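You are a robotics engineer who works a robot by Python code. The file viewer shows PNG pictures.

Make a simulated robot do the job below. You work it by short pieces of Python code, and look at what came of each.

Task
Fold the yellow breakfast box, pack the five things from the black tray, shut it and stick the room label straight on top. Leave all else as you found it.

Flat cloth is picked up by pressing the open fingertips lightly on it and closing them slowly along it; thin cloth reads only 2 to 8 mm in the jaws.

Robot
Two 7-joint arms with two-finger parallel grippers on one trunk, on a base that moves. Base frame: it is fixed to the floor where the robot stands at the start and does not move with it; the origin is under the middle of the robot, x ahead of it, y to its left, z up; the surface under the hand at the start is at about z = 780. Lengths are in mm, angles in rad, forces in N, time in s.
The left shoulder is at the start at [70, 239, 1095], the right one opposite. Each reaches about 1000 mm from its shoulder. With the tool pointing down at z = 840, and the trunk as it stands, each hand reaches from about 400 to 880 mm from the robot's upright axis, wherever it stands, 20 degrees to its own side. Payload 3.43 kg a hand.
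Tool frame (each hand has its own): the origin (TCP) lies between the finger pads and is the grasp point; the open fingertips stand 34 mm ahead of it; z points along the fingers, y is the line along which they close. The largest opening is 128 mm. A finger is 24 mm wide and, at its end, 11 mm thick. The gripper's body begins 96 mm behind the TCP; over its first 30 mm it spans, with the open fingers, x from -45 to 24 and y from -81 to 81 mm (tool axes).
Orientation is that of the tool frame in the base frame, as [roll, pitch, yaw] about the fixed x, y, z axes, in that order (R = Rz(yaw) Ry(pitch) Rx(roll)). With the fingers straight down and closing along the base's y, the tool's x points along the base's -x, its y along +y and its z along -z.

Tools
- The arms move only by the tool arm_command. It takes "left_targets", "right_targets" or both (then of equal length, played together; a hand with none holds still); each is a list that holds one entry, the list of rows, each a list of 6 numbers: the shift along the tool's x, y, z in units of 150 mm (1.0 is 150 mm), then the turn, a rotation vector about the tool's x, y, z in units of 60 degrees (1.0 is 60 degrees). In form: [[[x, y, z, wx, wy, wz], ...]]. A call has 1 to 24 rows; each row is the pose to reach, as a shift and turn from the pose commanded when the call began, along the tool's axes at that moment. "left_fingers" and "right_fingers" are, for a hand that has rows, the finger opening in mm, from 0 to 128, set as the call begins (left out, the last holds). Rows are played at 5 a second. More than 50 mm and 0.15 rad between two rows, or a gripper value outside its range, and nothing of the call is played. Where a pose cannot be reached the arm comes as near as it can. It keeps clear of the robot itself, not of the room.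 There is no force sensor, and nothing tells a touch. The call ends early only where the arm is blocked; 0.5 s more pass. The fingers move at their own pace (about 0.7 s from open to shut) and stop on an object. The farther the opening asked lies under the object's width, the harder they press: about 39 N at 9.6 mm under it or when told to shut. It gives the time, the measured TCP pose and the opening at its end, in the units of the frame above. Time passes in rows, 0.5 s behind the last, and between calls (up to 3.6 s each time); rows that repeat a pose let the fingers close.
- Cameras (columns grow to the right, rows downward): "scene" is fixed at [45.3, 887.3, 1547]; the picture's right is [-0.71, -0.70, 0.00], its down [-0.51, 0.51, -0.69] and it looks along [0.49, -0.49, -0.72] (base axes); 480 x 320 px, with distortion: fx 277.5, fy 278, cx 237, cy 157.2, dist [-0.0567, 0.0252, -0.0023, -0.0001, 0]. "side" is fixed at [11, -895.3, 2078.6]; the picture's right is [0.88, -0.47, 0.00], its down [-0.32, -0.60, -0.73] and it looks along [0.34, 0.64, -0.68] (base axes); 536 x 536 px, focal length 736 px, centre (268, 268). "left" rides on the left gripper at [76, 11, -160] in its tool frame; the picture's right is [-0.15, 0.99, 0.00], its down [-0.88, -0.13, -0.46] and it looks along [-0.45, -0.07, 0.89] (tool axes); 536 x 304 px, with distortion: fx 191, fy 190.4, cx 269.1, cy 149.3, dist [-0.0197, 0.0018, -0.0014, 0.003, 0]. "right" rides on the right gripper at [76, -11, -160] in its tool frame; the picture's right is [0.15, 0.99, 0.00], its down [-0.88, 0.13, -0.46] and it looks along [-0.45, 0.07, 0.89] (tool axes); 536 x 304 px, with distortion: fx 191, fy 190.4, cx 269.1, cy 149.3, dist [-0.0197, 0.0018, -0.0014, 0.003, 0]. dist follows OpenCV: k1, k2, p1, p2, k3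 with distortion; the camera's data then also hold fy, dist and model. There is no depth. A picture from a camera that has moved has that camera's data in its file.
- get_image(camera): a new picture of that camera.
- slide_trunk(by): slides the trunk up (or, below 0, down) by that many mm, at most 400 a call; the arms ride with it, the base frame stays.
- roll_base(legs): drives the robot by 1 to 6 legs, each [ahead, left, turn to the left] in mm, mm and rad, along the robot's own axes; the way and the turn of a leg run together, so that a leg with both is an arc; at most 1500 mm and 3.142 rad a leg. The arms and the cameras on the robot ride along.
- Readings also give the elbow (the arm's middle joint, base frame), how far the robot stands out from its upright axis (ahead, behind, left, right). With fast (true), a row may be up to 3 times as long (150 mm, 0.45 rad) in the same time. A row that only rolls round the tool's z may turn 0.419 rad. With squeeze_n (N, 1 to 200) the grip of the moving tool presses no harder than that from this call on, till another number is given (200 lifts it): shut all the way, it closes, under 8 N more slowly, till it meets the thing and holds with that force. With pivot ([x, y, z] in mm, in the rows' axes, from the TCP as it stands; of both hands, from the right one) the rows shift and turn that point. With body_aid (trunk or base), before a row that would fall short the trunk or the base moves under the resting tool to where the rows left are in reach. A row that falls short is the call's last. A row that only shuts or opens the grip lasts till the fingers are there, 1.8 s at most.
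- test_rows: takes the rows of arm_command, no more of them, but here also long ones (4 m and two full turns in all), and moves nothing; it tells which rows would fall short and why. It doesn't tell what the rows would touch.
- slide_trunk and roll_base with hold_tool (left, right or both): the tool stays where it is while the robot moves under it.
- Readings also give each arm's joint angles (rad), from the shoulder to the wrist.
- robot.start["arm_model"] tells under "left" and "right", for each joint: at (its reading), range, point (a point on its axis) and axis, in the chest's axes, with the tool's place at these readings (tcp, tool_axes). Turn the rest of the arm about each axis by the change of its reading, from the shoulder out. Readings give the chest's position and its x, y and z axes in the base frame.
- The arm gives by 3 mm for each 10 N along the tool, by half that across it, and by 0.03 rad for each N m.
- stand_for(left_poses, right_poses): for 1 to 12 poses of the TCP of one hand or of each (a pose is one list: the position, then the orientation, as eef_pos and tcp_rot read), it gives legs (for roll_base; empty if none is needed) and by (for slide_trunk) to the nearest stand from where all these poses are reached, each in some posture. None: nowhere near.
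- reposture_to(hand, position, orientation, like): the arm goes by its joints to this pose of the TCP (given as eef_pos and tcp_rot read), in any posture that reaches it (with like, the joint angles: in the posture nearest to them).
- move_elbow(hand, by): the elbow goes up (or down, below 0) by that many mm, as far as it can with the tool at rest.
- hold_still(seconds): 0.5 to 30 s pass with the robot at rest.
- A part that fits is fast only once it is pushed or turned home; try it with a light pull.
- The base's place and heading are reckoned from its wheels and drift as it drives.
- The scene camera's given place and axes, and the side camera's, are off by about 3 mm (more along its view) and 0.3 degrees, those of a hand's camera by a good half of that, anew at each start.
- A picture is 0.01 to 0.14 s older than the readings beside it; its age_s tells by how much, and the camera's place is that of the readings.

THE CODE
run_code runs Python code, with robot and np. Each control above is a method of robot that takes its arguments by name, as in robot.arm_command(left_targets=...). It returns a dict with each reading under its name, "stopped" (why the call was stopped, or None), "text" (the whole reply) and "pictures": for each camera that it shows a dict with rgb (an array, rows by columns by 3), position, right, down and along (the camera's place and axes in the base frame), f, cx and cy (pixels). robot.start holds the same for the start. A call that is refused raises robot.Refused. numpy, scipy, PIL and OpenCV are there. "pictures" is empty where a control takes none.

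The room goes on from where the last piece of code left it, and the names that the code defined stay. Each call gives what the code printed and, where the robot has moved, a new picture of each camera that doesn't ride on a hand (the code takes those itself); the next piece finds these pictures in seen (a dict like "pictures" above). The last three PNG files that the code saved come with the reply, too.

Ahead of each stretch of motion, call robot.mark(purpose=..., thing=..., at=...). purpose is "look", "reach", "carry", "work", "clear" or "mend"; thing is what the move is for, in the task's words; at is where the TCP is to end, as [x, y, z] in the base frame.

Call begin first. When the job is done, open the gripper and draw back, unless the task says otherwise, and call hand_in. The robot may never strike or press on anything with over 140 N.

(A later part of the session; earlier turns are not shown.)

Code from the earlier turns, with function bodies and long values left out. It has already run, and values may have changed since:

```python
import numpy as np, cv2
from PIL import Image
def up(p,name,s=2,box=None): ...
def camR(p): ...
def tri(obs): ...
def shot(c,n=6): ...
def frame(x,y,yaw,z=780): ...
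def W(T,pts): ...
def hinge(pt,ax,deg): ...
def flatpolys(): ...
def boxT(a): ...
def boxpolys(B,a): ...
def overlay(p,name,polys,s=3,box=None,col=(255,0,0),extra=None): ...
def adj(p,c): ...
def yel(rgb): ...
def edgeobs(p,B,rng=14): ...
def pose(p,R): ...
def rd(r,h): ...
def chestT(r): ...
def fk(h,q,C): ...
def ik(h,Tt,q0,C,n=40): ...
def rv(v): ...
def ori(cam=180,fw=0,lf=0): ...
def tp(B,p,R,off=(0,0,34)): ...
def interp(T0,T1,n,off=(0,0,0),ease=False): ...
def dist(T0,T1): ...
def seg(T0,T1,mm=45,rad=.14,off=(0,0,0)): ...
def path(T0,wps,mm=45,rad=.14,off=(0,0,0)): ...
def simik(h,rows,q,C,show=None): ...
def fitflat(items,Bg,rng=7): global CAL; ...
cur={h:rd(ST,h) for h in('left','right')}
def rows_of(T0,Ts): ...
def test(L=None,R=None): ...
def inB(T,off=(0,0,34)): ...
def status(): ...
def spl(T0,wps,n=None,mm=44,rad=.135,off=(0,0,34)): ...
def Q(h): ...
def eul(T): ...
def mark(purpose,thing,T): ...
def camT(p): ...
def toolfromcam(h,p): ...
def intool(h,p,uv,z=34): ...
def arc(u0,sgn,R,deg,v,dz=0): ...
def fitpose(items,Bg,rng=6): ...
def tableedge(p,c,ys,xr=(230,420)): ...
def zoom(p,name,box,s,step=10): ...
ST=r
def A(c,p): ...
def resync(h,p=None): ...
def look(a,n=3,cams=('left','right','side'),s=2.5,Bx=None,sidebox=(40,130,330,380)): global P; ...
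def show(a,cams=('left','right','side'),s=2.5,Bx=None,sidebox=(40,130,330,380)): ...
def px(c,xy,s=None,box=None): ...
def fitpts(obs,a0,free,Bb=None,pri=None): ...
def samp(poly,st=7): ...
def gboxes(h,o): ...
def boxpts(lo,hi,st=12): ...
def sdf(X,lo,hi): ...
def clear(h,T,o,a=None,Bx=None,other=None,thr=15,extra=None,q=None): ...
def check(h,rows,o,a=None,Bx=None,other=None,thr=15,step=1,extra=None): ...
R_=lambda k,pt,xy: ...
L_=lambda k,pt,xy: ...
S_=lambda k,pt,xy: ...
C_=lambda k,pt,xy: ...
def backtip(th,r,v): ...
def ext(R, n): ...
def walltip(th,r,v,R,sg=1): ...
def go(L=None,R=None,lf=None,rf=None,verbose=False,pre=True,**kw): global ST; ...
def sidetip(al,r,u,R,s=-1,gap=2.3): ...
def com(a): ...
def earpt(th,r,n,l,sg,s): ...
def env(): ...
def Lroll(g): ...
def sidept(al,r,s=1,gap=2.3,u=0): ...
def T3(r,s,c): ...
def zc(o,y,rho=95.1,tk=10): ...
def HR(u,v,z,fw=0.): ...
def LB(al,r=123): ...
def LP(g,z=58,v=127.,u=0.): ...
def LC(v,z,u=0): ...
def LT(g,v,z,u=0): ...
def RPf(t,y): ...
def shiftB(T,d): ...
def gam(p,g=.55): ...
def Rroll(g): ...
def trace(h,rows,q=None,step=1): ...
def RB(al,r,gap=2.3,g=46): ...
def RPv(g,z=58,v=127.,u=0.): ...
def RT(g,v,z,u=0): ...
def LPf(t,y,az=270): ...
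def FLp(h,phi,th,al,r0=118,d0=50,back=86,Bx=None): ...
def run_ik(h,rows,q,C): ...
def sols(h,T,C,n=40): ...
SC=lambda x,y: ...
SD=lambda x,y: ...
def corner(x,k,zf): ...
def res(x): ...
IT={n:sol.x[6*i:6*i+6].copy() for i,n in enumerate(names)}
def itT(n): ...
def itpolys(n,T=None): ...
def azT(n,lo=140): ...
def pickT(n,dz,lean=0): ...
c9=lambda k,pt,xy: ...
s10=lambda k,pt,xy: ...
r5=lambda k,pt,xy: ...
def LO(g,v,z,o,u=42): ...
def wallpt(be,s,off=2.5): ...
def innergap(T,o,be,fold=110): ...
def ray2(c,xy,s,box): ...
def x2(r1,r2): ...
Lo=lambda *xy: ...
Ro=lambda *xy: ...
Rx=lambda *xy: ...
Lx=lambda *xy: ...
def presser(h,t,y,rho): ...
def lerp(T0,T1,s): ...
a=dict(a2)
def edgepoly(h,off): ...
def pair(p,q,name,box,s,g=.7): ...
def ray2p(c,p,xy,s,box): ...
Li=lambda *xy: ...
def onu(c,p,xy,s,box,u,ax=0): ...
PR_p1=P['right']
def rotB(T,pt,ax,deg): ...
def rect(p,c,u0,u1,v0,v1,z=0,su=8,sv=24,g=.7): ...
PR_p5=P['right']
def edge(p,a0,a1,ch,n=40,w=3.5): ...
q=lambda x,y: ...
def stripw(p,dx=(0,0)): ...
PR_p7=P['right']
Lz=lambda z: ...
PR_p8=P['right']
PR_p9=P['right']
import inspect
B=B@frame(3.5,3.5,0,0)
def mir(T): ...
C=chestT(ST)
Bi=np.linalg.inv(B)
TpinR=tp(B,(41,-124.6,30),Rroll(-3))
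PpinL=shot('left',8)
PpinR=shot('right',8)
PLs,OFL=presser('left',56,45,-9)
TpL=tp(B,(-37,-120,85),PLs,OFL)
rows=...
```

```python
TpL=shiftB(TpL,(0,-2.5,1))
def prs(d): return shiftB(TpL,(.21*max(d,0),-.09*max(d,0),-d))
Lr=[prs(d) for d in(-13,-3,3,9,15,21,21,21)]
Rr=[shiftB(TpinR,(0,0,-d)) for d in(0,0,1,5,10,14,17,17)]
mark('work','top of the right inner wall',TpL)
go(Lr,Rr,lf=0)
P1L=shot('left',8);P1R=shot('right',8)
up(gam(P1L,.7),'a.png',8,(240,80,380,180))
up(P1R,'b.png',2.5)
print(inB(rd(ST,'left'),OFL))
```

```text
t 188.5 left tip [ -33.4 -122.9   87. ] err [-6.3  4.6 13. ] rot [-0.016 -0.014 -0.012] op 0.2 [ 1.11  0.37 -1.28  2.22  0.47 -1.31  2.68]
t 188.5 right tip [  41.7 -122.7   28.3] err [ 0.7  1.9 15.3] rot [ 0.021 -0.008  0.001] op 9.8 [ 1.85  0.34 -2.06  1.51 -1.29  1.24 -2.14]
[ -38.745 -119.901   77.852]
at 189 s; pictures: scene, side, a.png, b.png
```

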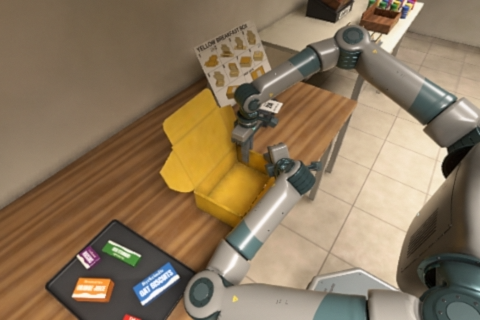

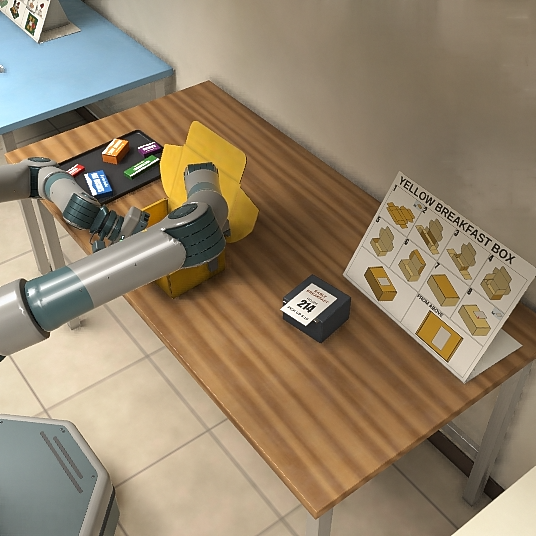

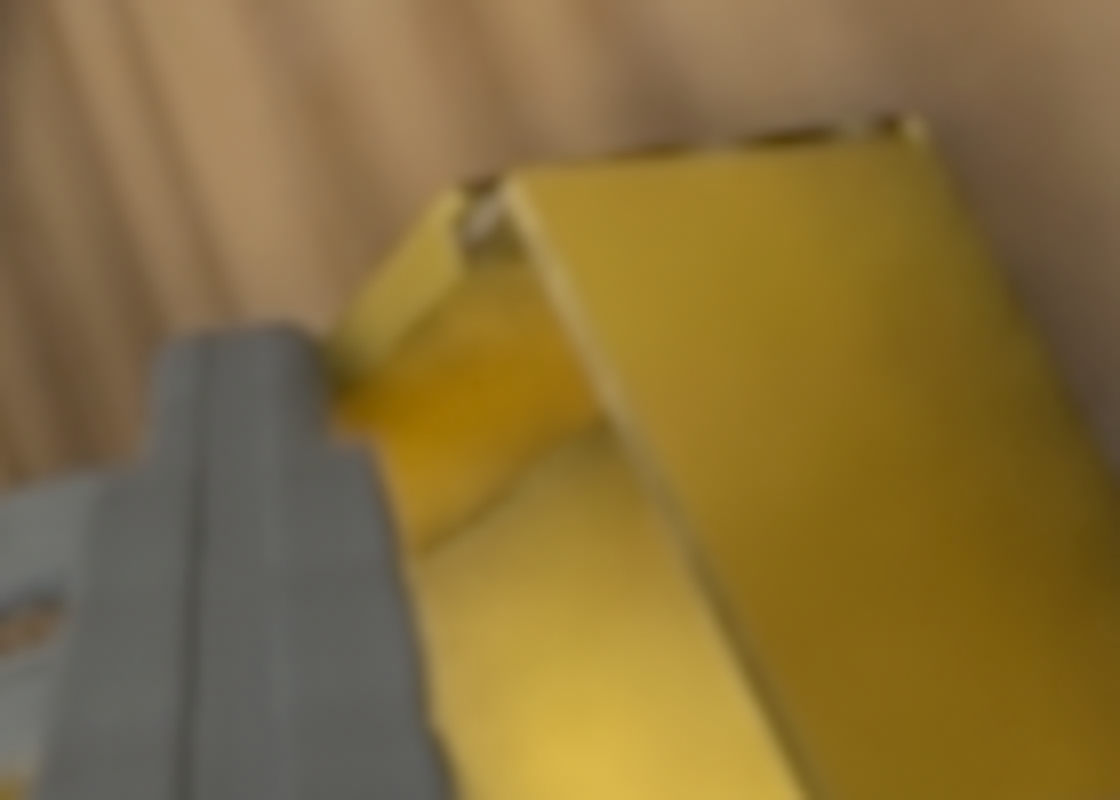

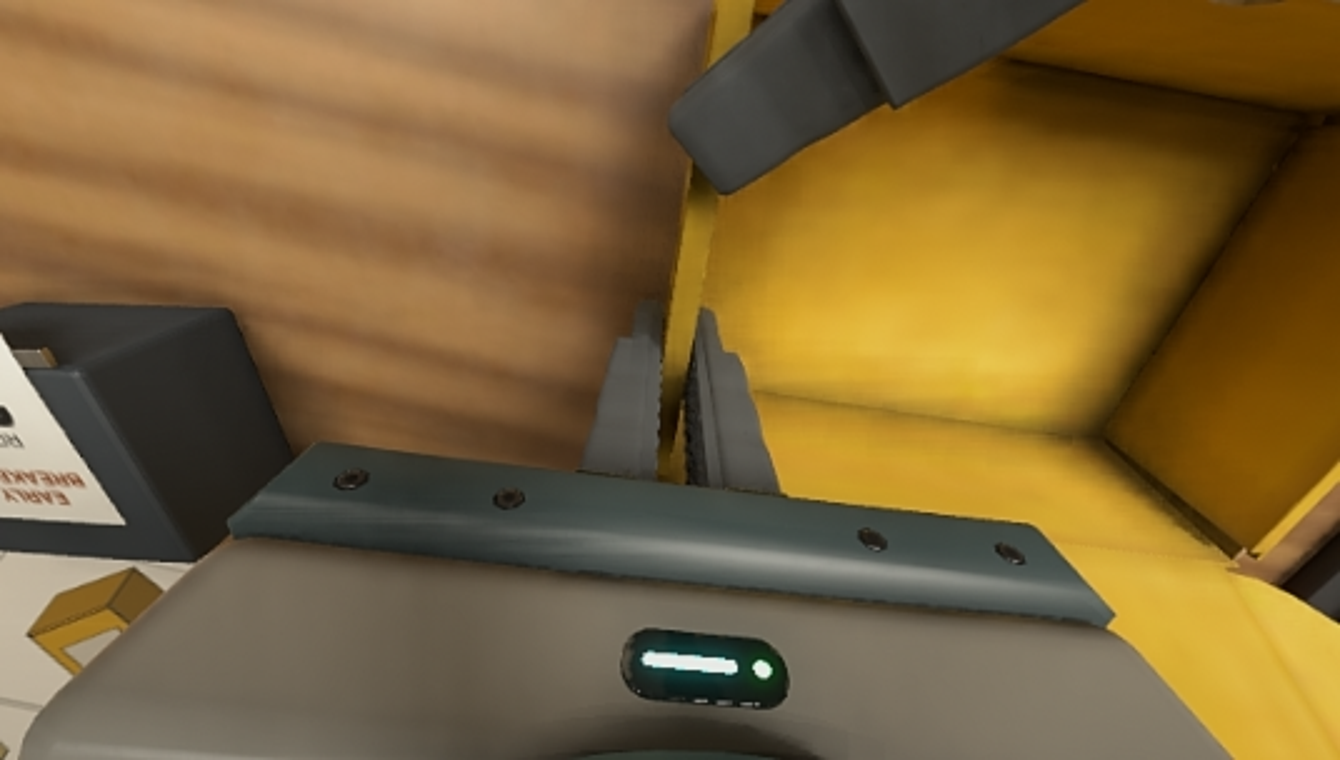

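```python
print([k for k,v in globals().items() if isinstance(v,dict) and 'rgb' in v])
def mirimg(p):
    x=dict(p);U,V=np.meshgrid(np.arange(536,dtype=np.float32),np.arange(304,dtype=np.float32))
    x['rgb']=cv2.remap(p['rgb'],2*269.1-U,V,cv2.INTER_CUBIC);return x
def strip3(p):
    # bridge's outer and inner top edges, cut with the planes v=const
    pass
I=Image.fromarray(gam(mirimg(P1L),.7)['rgb']).crop((200,80,280,140)).resize((1120,840),Image.BICUBIC);I.save('a.png')
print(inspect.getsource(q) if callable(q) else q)
```

```text
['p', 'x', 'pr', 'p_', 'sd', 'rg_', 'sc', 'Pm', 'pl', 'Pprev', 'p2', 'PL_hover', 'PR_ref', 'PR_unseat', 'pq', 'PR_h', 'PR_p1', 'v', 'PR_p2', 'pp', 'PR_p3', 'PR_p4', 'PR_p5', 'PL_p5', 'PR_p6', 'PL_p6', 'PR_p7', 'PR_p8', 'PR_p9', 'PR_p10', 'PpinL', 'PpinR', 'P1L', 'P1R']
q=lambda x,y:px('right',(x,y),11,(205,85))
at 189 s; pictures: a.png
```

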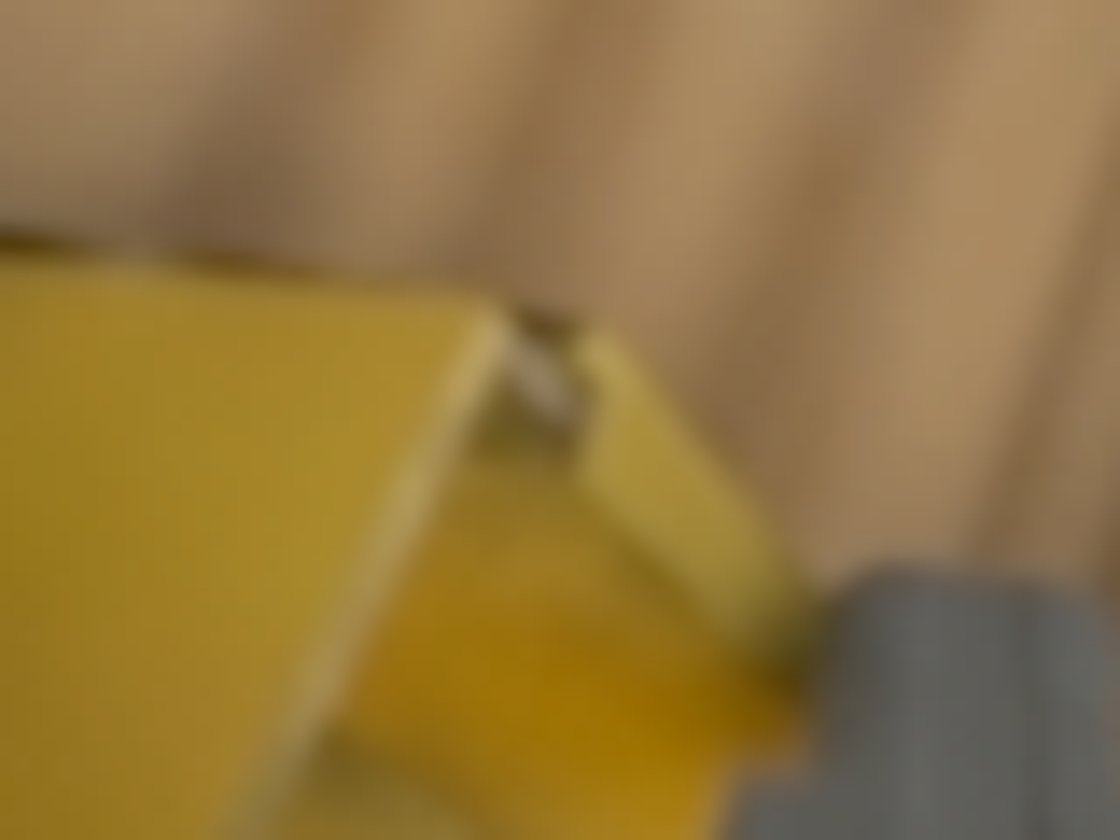

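```python
ims=[PR_p1,PR_p5,PR_p7,PR_p8,PR_p9,mirimg(P1L)]
I=Image.new('RGB',(1500,1000))
for i,x in enumerate(ims):
    I.paste(Image.fromarray(gam(x,.7)['rgb']).crop((218,88,268,138)).resize((500,500),Image.BICUBIC),(500*(i%3),500*(i//3)))
I.save('a.png')
print([stripw(x) for x in ims[:-1]],[stripw(ims[-1],(d,0)) for d in(0,1,2,3,4)])
```

```text
[np.float64(5.47), np.float64(5.41), np.float64(6.04), np.float64(6.0), np.float64(6.95)] [np.float64(7.59), np.float64(7.47), np.float64(7.21), np.float64(6.9), np.float64(1.33)]
at 189 s; pictures: a.png
```

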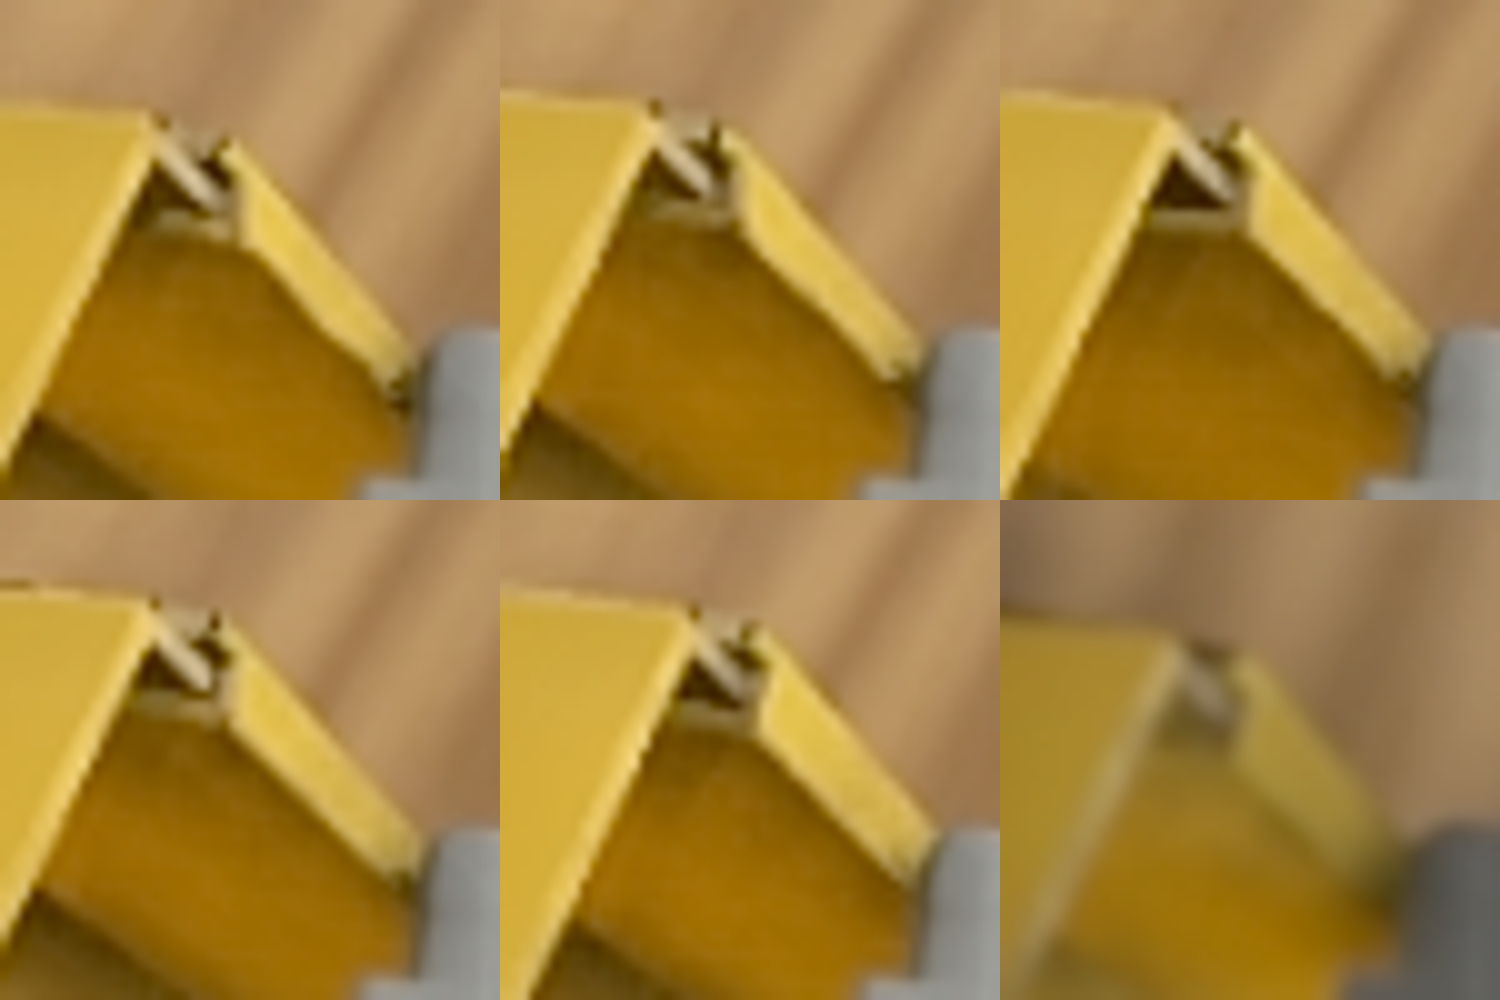

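```python
Lr=[prs(d) for d in(22,23,23,23,14,4,-4,-10)]
TR1=tp(B,(41,-124.6,32),Rroll(-2))
Rr=[lerp(cur['right'],TR1,s) for s in(.5,.8,1,1,1,1,1,1)]
mark('work','top of the right inner wall',Lr[-1])
go(Lr,Rr,rf=30)
P2L=shot('left',8);P2R=shot('right',8)
pair(P1L,P2L,'a.png',(260,80,380,180),6)
up(P2R,'b.png',2.5)
print(inB(rd(ST,'left'),OFL))
```

```text
t 191.1 left tip [ -32.8 -124.7  105.5] err [-1.3  0.9  0.5] rot [-0.     0.001 -0.006] op 0.2 [ 1.11  0.34 -1.21  2.24  0.53 -1.4   2.64]
t 191.1 right tip [  42.1 -123.4   34.2] err [1.1 1.2 2.2] rot [-0.005  0.006 -0.   ] op 30.2 [ 1.87  0.34 -2.05  1.52 -1.27  1.26 -2.13]
[ -38.334 -121.592   96.461]
at 191 s; pictures: scene, side, a.png, b.png
```

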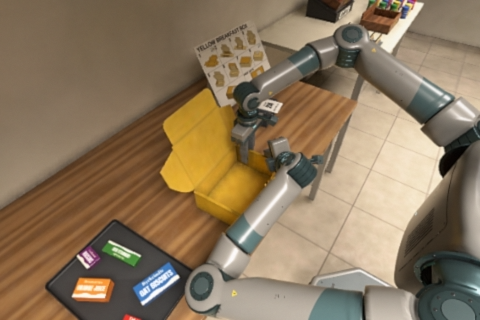

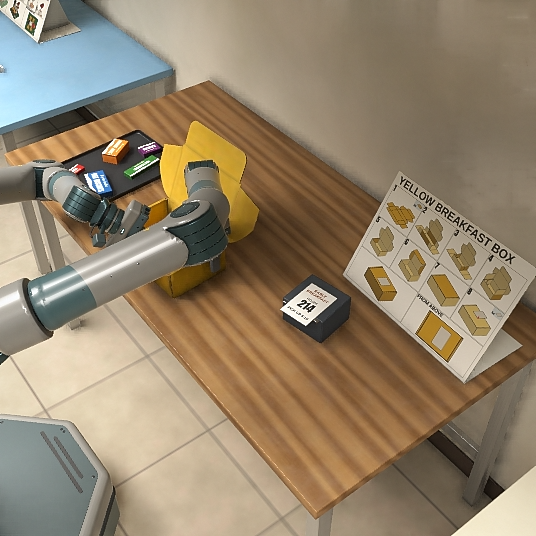

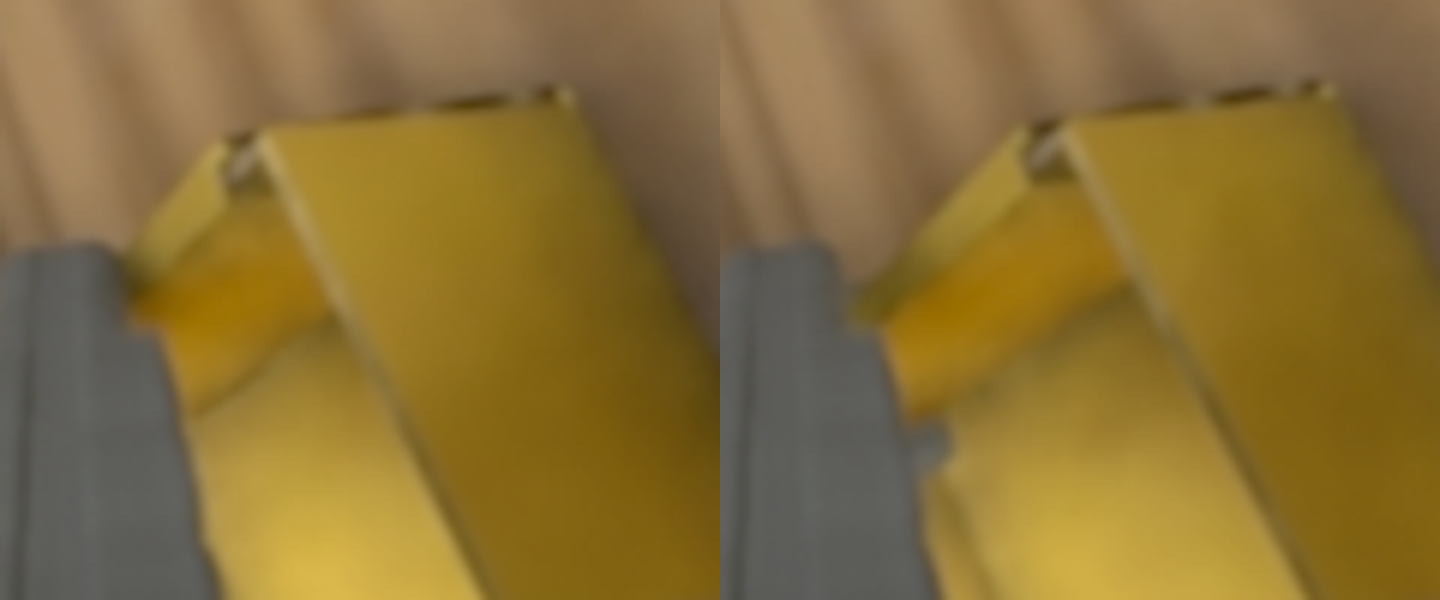

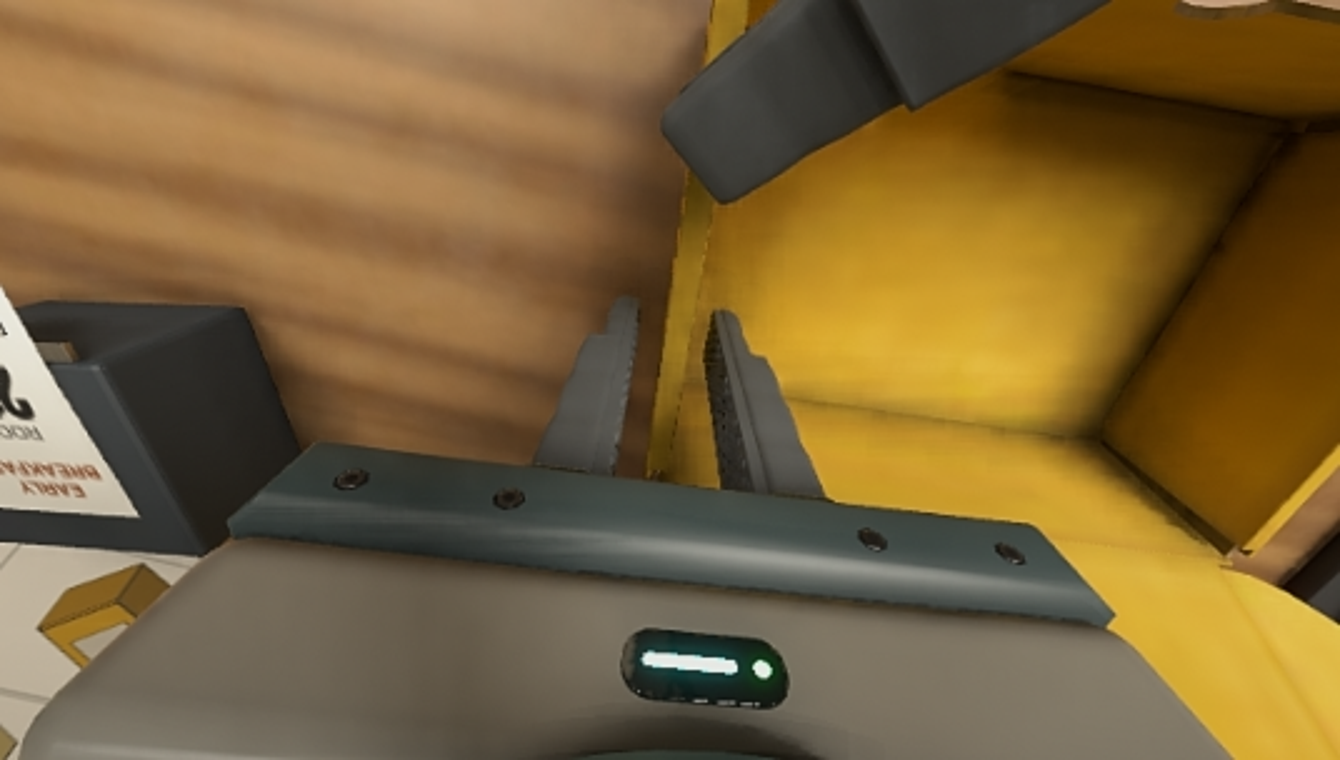

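```python
C=chestT(ST);Bi=np.linalg.inv(B)
for h in('left','right'):
    T,ax,pt=fk(h,Q(h),C);print(h,W(Bi,pt).round(),[round(np.linalg.norm(pt[i]-pt[j])) for i,j in((1,3),(3,5))],round(np.linalg.norm(pt[5]-T[:3,3])))
print(W(Bi,C[:3,3]),(Bi@C)[:3,0])
FLIP=pose([0,0,0],np.diag([-1,-1,1.]))
def FL2(h,phi,th,al,r0=118,d0=50,flip=False,back=85):
    T=FLp(h,phi,th,al,r0,d0,back);return T@FLIP if flip else T
def fpath(h,p0,al,flip,p1=92,p2=50,r0=118,d0=50):
    return [FL2(h,p0+(p1-p0)*s,92*s,al,r0,d0,flip) for s in np.linspace(0,1,7)]+[FL2(h,p,92,al,r0,d0,flip) for p in np.linspace(p1,p2,5)[1:]]
import time;t0=time.time()
for h,flip in(('left',True),('right',False)):
  for al in(0,15,30):
    for db,dz in((0,0),(0,120),(50,120),(-40,0),(80,200)):
        C2=C@pose([db,0,dz],np.eye(3));out=[]
        for p0 in(95,102,108,113):
            rows=fpath(h,p0,al,flip)
            q0=np.array([1.9,.4,-2,1.2,1.8,-1.3,-.3]) if h=='left' else np.array([1.9,.4,-2,1.2,-1.3,1.3,-.6])
            q0=ik(h,rows[0],q0,C2,80)[0]
            qs,w,mm,pt=run_ik(h,rows,q0,C2);out.append('%3.0f/%.2f'%(w,mm))
        print(h,al,db,dz,out)
print(time.time()-t0)
```

```text
left [[-534.  170.  304.]
 [-530.  247.  304.]
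 [-420.  284.  250.]
 [-149.  342.  131.]
 [-143.  236.  167.]
 [-194.   32.  259.]
 [-162.    0.  228.]] [430, 338] 236
right [[-550. -156.  303.]
 [-553. -232.  302.]
 [-440. -281.  338.]
 [-160. -368.  409.]
 [ -78. -297.  383.]
 [  39. -116.  305.]
 [  39. -118.  250.]] [430, 338] 236
[-607.824   13.027  302.8  ] [ 0.999 -0.048 -0.005]
left 0 0 0 ['  0/0.17', '  0/0.17', '  0/0.12', ' 18/0.07']
left 0 0 120 ['  0/0.20', '  0/0.20', '  0/0.20', '1647/0.00']
left 0 50 120 ['  0/0.07', '  0/0.07', '  0/0.07', '  0/0.07']
left 0 -40 0 ['  0/0.23', '  0/0.18', '1637/0.00', '1368/0.00']
left 0 80 200 ['  0/0.08', '  0/0.08', '  0/0.08', '  0/0.08']
left 15 0 0 ['  0/0.05', '  0/0.05', '  0/0.05', '1635/0.00']
left 15 0 120 ['  0/0.13', '  0/0.13', '  0/0.13', '  0/0.13']
left 15 50 120 ['  0/0.01', '  0/0.01', '  0/0.01', '  0/0.01']
left 15 -40 0 ['  0/0.16', '  0/0.16', ' 17/0.13', '1626/0.00']
left 15 80 200 ['  0/0.07', '  0/0.07', '  0/0.07', '  0/0.07']
left 30 0 0 ['  0/0.00', '  0/0.00', '  0/0.00', '  0/0.00']
left 30 0 120 ['  0/0.10', '  0/0.10', '  0/0.10', '  0/0.10']
left 30 50 120 [' 31/0.00', ' 31/0.00', ' 31/0.00', ' 31/0.00']
left 30 -40 0 ['  0/0.11', '  0/0.11', '  4/0.11', ' 32/0.11']
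left 30 80 200 ['  0/0.05', '  0/0.05', '  0/0.06', '  0/0.06']
right 0 0 0 ['  0/0.21', '  0/0.22', '  4/0.06', '1630/0.00']
right 0 0 120 ['  0/0.22', '  0/0.21', '  0/0.22', '1309/0.00']
right 0 50 120 ['  0/0.12', '  0/0.12', '  0/0.12', '  0/0.12']
right 0 -40 0 ['  0/0.21', '1722/0.00', '1331/0.00', '1682/0.00']
right 0 80 200 ['  0/0.13', '  0/0.13', '  0/0.13', '  0/0.13']
right 15 0 0 ['  0/0.10', '  0/0.10', '  0/0.10', '1345/0.00']
right 15 0 120 ['  0/0.11', '  0/0.11', '  0/0.11', '1510/0.00']
right 15 50 120 ['  0/0.05', '  0/0.05', '  0/0.05', '  0/0.05']
right 15 -40 0 ['  0/0.21', '  2/0.14', '1858/0.00', '1397/0.00']
right 15 80 200 [' 15/0.00', ' 15/0.00', ' 15/0.00', ' 15/0.00']
right 30 0 0 ['  0/0.04', '  0/0.04', '  0/0.04', '1588/0.00']
right 30 0 120 [' 26/0.00', ' 26/0.00', ' 26/0.00', '1306/0.00']
right 30 50 120 ['  5/0.00', '  5/0.00', '  5/0.00', '  5/0.00']
right 30 -40 0 ['  0/0.07', '  0/0.07', '1539/0.00', '1500/0.00']
right 30 80 200 [' 38/0.00', ' 38/0.00', ' 38/0.00', ' 38/0.00']
24.78894543647766
at 191 s; pictures: none, as the robot has not moved
```

```python
for n in IT: print(n,W(Bi,itT(n)[:3,3]).round(1),round(azT(n),1),IT[n][3:].round())
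ip=[p_ for n in IT for p_ in itpolys(n)]
overlay(A('left',PpinL),'a.png',ip,6,(400,0,536,260))
overlay(A('scene',shot('scene',6)),'b.png',ip,9,(40,215,190,320))
overlay(A('side',shot('side',6)),'c.png',ip,11,(45,130,165,215))
```

```text
oat [ 19.6 380.8   4.5] 252.6 [111.  56.  15.]
juice [144.8 482.7   4.5] 210.8 [85. 48. 30.]
granola [163.9 371.9   4.5] 187.7 [117.  33.  13.]
raisins [232.6 433.    4.5] 172.3 [58. 40. 15.]
red [ -4.5 483.1   4.5] 195.1 [71. 31. 11.]
at 191 s; pictures: a.png, b.png, c.png
```

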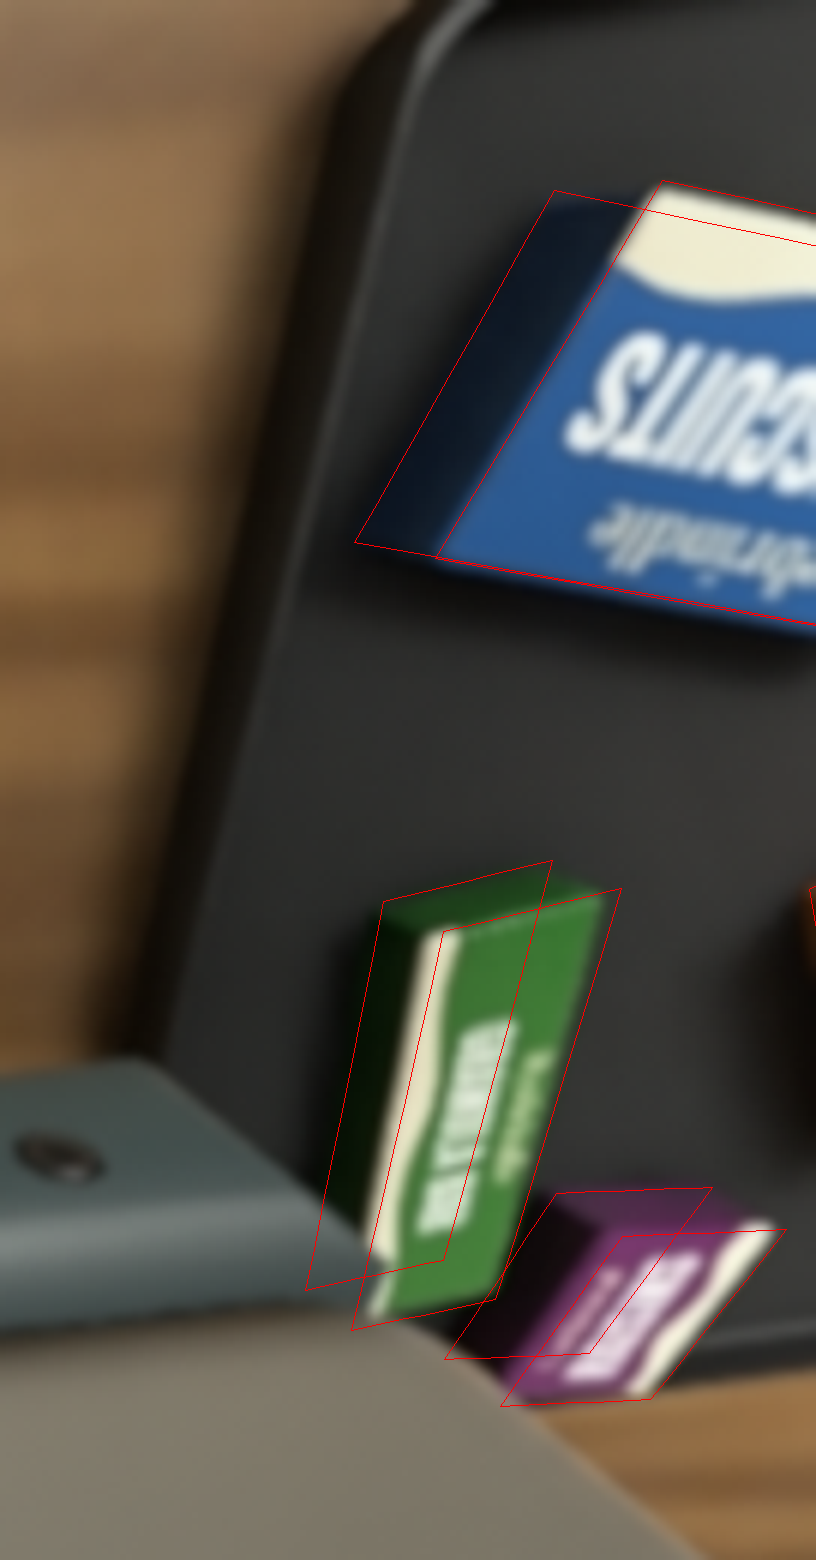

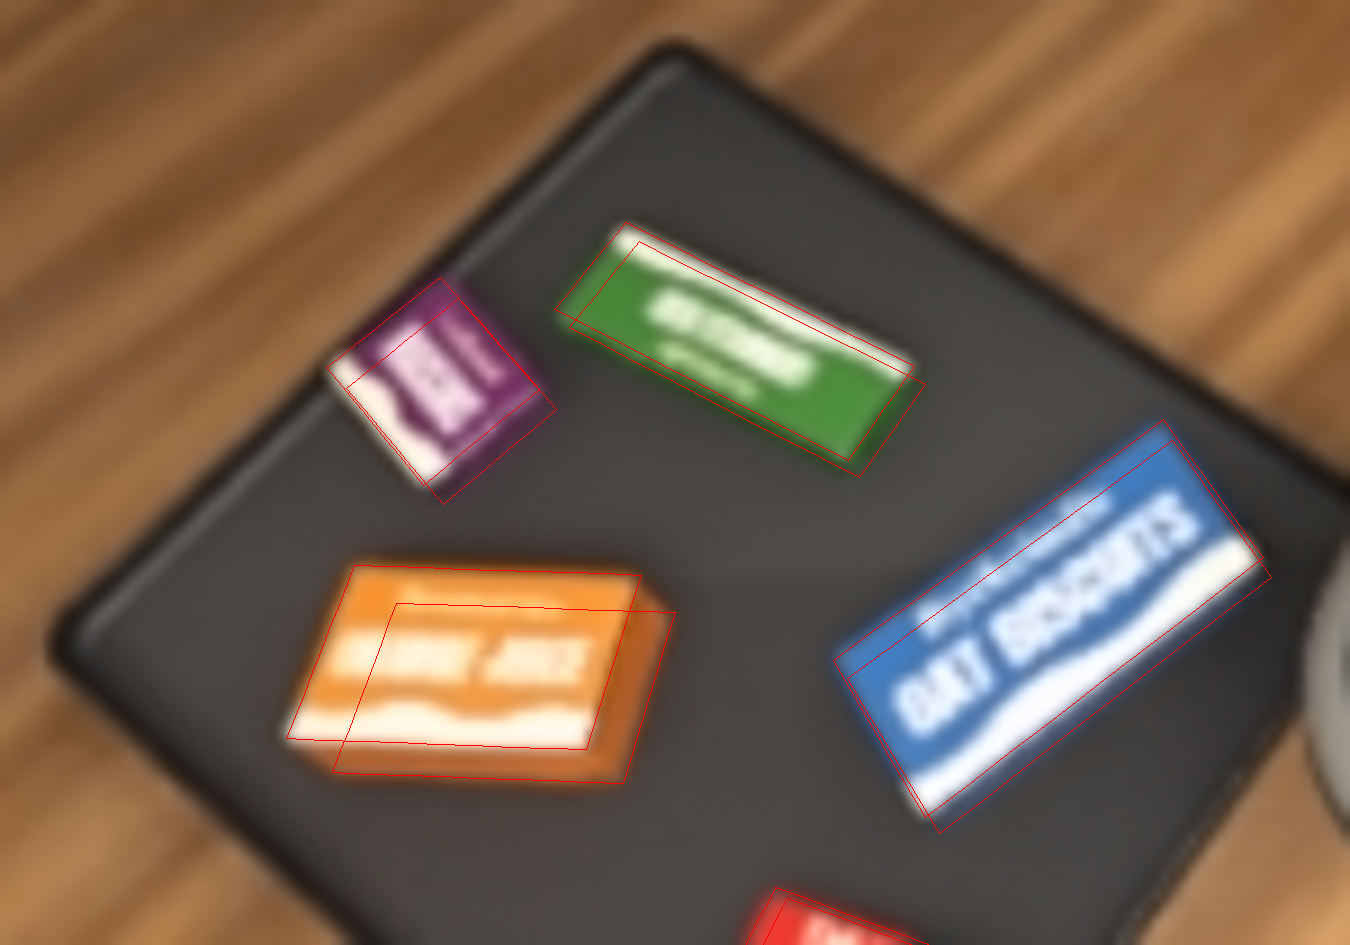

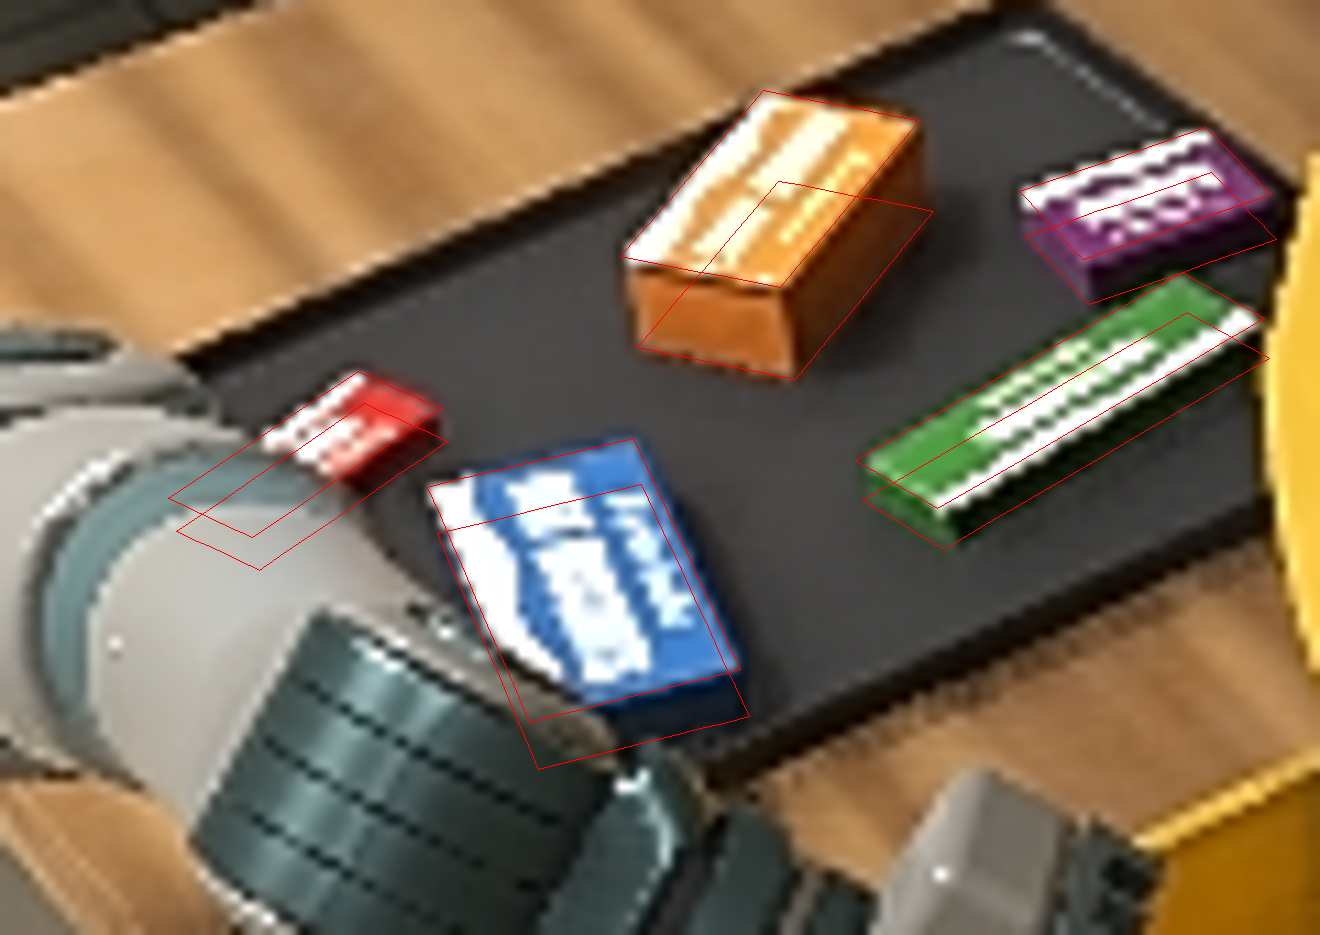

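```python
LEAN={'oat':0,'juice':0,'raisins':18,'granola':8,'red':0}
DZ={'oat':3,'juice':8,'raisins':3.5,'granola':3,'red':2.5}
PLC={'oat':(6,-62,0),'juice':(10,63,0),'raisins':(6,-62,15.5),'granola':(6,2.5,0),'red':(6,2.5,13.5)}
def pickP(n):
    T=Bi@itT(n);return tp(B,T[:3,3]+[0,0,DZ[n]],rv([0,0,azT(n)-180])@ori(180,LEAN[n],0))
def placeP(n,dz=1.5):
    return tp(B,np.array(PLC[n])+[0,0,DZ[n]+dz],ori(180,LEAN[n],0))
def via(T0,T1,s,p): return tp(B,p,(Bi@lerp(T0,T1,s))[:3,:3])
def arc(Tb,Tt,zc=112):
    "waypoints from a pose in the box to a pose on the tray"
    pb,pt_=inB(Tb),inB(Tt)
    w=[shiftB(Tb,(0,0,22))]
    if pb[1]<20: w+=[via(Tb,Tt,.03,(pb[0],pb[1]+.3*(70-pb[1]),82))]
    w+=[via(Tb,Tt,.12,(pb[0]+2,max(72,pb[1]+9),zc-4)),via(Tb,Tt,.35,(pb[0]+.12*(pt_[0]-pb[0]),160,zc+6)),via(Tb,Tt,.68,(pb[0]+.45*(pt_[0]-pb[0]),275,zc-4)),
        via(Tb,Tt,.97,(pb[0]+.95*(pt_[0]-pb[0]),pt_[1]-14,66)),shiftB(Tt,(0,0,28))]
    return w
q0=Q('left');prev=None
Tp=pickP('oat')
first=spl(cur['left'],[shiftB(cur['left'],(-6,25,20)),via(cur['left'],Tp,.4,(-35,60,150)),via(cur['left'],Tp,.8,(-5,280,125)),via(cur['left'],Tp,.98,inB(Tp)+[-1,-12,62]),shiftB(Tp,(0,0,28)),Tp],rad=.145,mm=47)
qs,w,mm,pt=run_ik('left',first,q0,C);print('first',len(first),round(w,1),round(mm,2),np.abs(qs[:,5]).min().round(2),qs[-1].round(2));q0=qs[-1]
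order=['oat','juice','raisins','granola','red']
for n in order:
    Tp=pickP(n);Tq=placeP(n)
    if prev is not None:
        rows=spl(prev,arc(prev,Tp)+[Tp],rad=.145,mm=47);qs,w,mm,pt=run_ik('left',rows,q0,C);q0=qs[-1];print(' reach',n,len(rows),round(w,1),round(mm,2),np.abs(qs[:,5]).min().round(2),qs[-1].round(2))
    rows=spl(Tp,arc(Tq,Tp)[::-1]+[Tq],rad=.145,mm=47);qs,w,mm,pt=run_ik('left',rows,q0,C);q0=qs[-1];print(' carry',n,len(rows),round(w,1),round(mm,2),np.abs(qs[:,5]).min().round(2),qs[-1].round(2));prev=Tq
TwR=tp(B,(50,-200,128),ori(172,0,-24))
Rr=spl(cur['right'],[shiftB(cur['right'],(0,0,40)),tp(B,(43,-130,108),ori(179,0,-3)),TwR],n=7)
for i,T in enumerate(first[:8]): print(i,inB(T).round(),clear('left',T,0 if i<1 else 80,a,other=(Rr[min(i,len(Rr)-1)],30),thr=15)[:4])
check('right',Rr,30,a,thr=12)
```

```text
first 13 0.0 0.21 1.44 [ 1.3   0.98 -1.24  1.67  1.43 -1.68  1.97]
 carry oat 13 0.0 0.21 1.58 [ 1.5   0.15 -1.54  1.45  1.5  -1.58  1.34]
 reach juice 15 0.0 0.28 1.56 [ 1.51  0.79 -1.51  0.92  1.53 -1.56  0.72]
 carry juice 13 0.0 0.29 1.57 [ 1.51  0.43 -1.55  1.65  1.52 -1.57  1.27]
 reach raisins 13 0.0 0.34 1.25 [ 1.46  0.75 -1.46  0.96  1.44 -1.25  0.13]
 carry raisins 15 0.0 0.38 1.31 [ 1.53  0.19 -1.58  1.74  1.21 -1.56  1.6 ]
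 reach granola 13 0.0 0.37 1.45 [ 1.49  0.75 -1.5   1.21  1.43 -1.45  0.64]
 carry granola 12 0.0 0.34 1.52 [ 1.5   0.32 -1.56  1.71  1.37 -1.54  1.44]
 reach red 13 0.0 0.31 1.55 [ 1.47  1.17 -1.5   1.63  1.53 -1.55  0.77]
 carry red 13 0.0 0.29 1.58 [ 1.53  0.3  -1.55  1.58  1.53 -1.58  1.33]
0 [-37. -89. 129.] []
1 [-37. -45. 139.] []
2 [-36.   1. 146.] []
3 [-35.  47. 150.] []
4 [-33.  93. 149.] []
5 [-29. 139. 146.] []
6 [-22. 184. 142.] []
7 [-15. 229. 135.] []
0 [  41. -125.   61.] f+/iR:9 f+/bR:11
1 [  42. -126.   90.] f+/iR:10 f+/bR:11
2 [  43. -132.  111.] 
3 [  45. -142.  118.] 
4 [  47. -157.  124.] 
5 [  48. -177.  127.] 
6 [  50. -200.  128.]
at 191 s; pictures: none, as the robot has not moved
```

```python
mark('reach','oat biscuits',pickP('oat'))
go(first[:10],Rr)
Pt=shot('left',4)
overlay(A('left',Pt),'a.png',ip,2.8)
PW=shot('right',6);overlay(A('right',gam(PW,.8)),'b.png',[],2.8)
print([inB(T).round() for T in first[9:]])
```

```text
t 194.4 left tip [  3.9 318.9 114.5] err [-0.1  3.4  2.4] rot [ 0.002  0.003 -0.006] op 0.2 [ 1.39  0.96 -1.08  1.85  1.52 -1.79  2.12]
t 194.4 right tip [  48.7 -201.9  128.4] err [-1.3 -1.9  0.4] rot [-0.005  0.007  0.003] op 30.2 [ 1.87  0.71 -1.86  1.48 -1.    1.25 -2.39]
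[array([  4., 316., 112.]), array([ 15., 352.,  88.]), array([ 19., 378.,  52.]), array([ 20., 381.,   7.])]
at 194 s; pictures: scene, side, a.png, b.png
```

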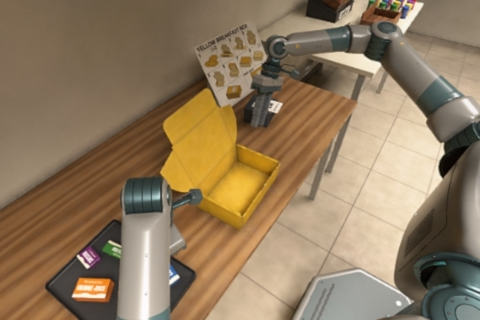

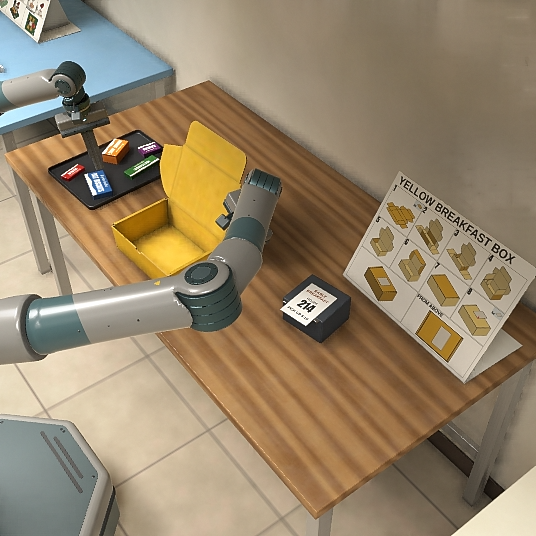

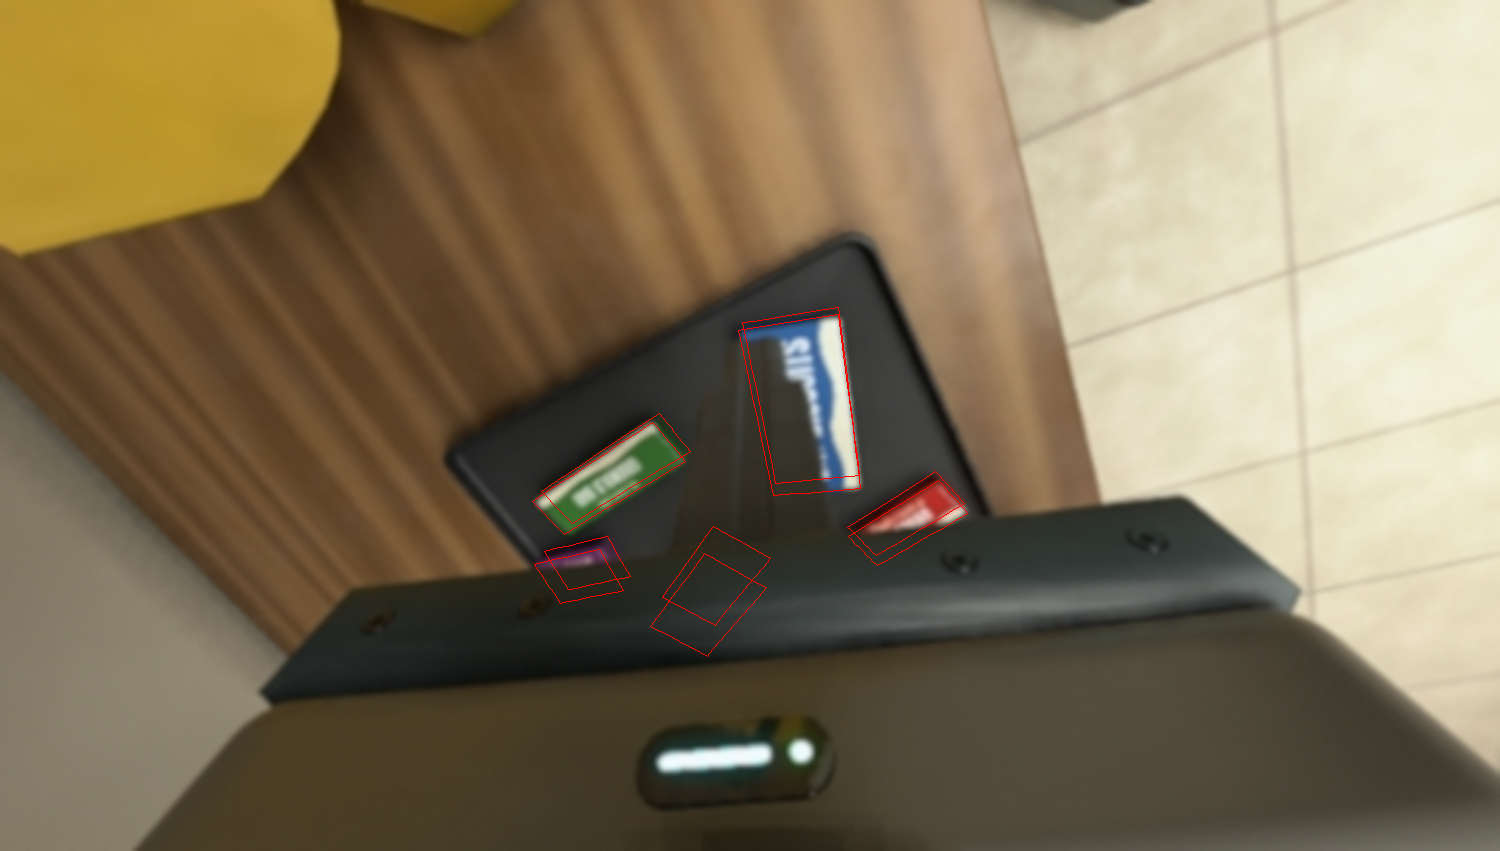

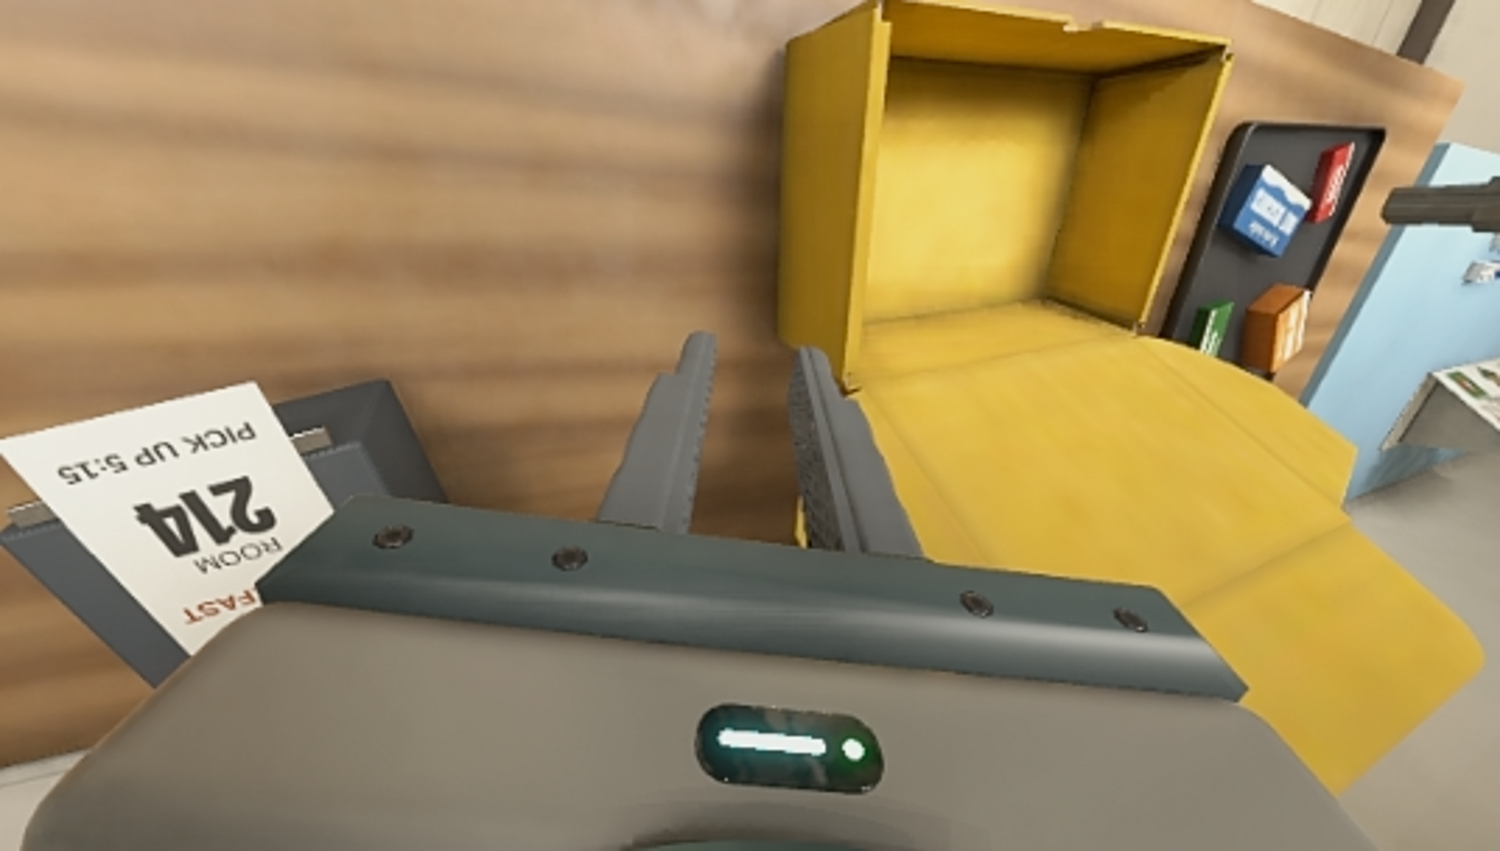

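```python
Tp=shiftB(pickP('oat'),(0,-1,-1.5))
rows=first[10:12]+[shiftB(Tp,(0,0,16)),Tp]
go(rows,None,lf=82)
Pg=shot('left',3);overlay(A('left',Pg),'a.png',ip,2.8)
```

```text
t 195.6 left tip [ 17.  383.7   6.3] err [-2.6  3.9  0.3] rot [-0.005 -0.004 -0.006] op 82.1 [ 1.24  0.98 -1.16  1.7   1.4  -1.71  1.97]
t 195.6 right tip [  48.7 -201.9  128.2] err [-1.3 -1.9  0.2] rot [-0.005  0.007  0.003] op 30.2 [ 1.86  0.71 -1.86  1.49 -1.    1.24 -2.39]
at 196 s; pictures: scene, side, a.png
```

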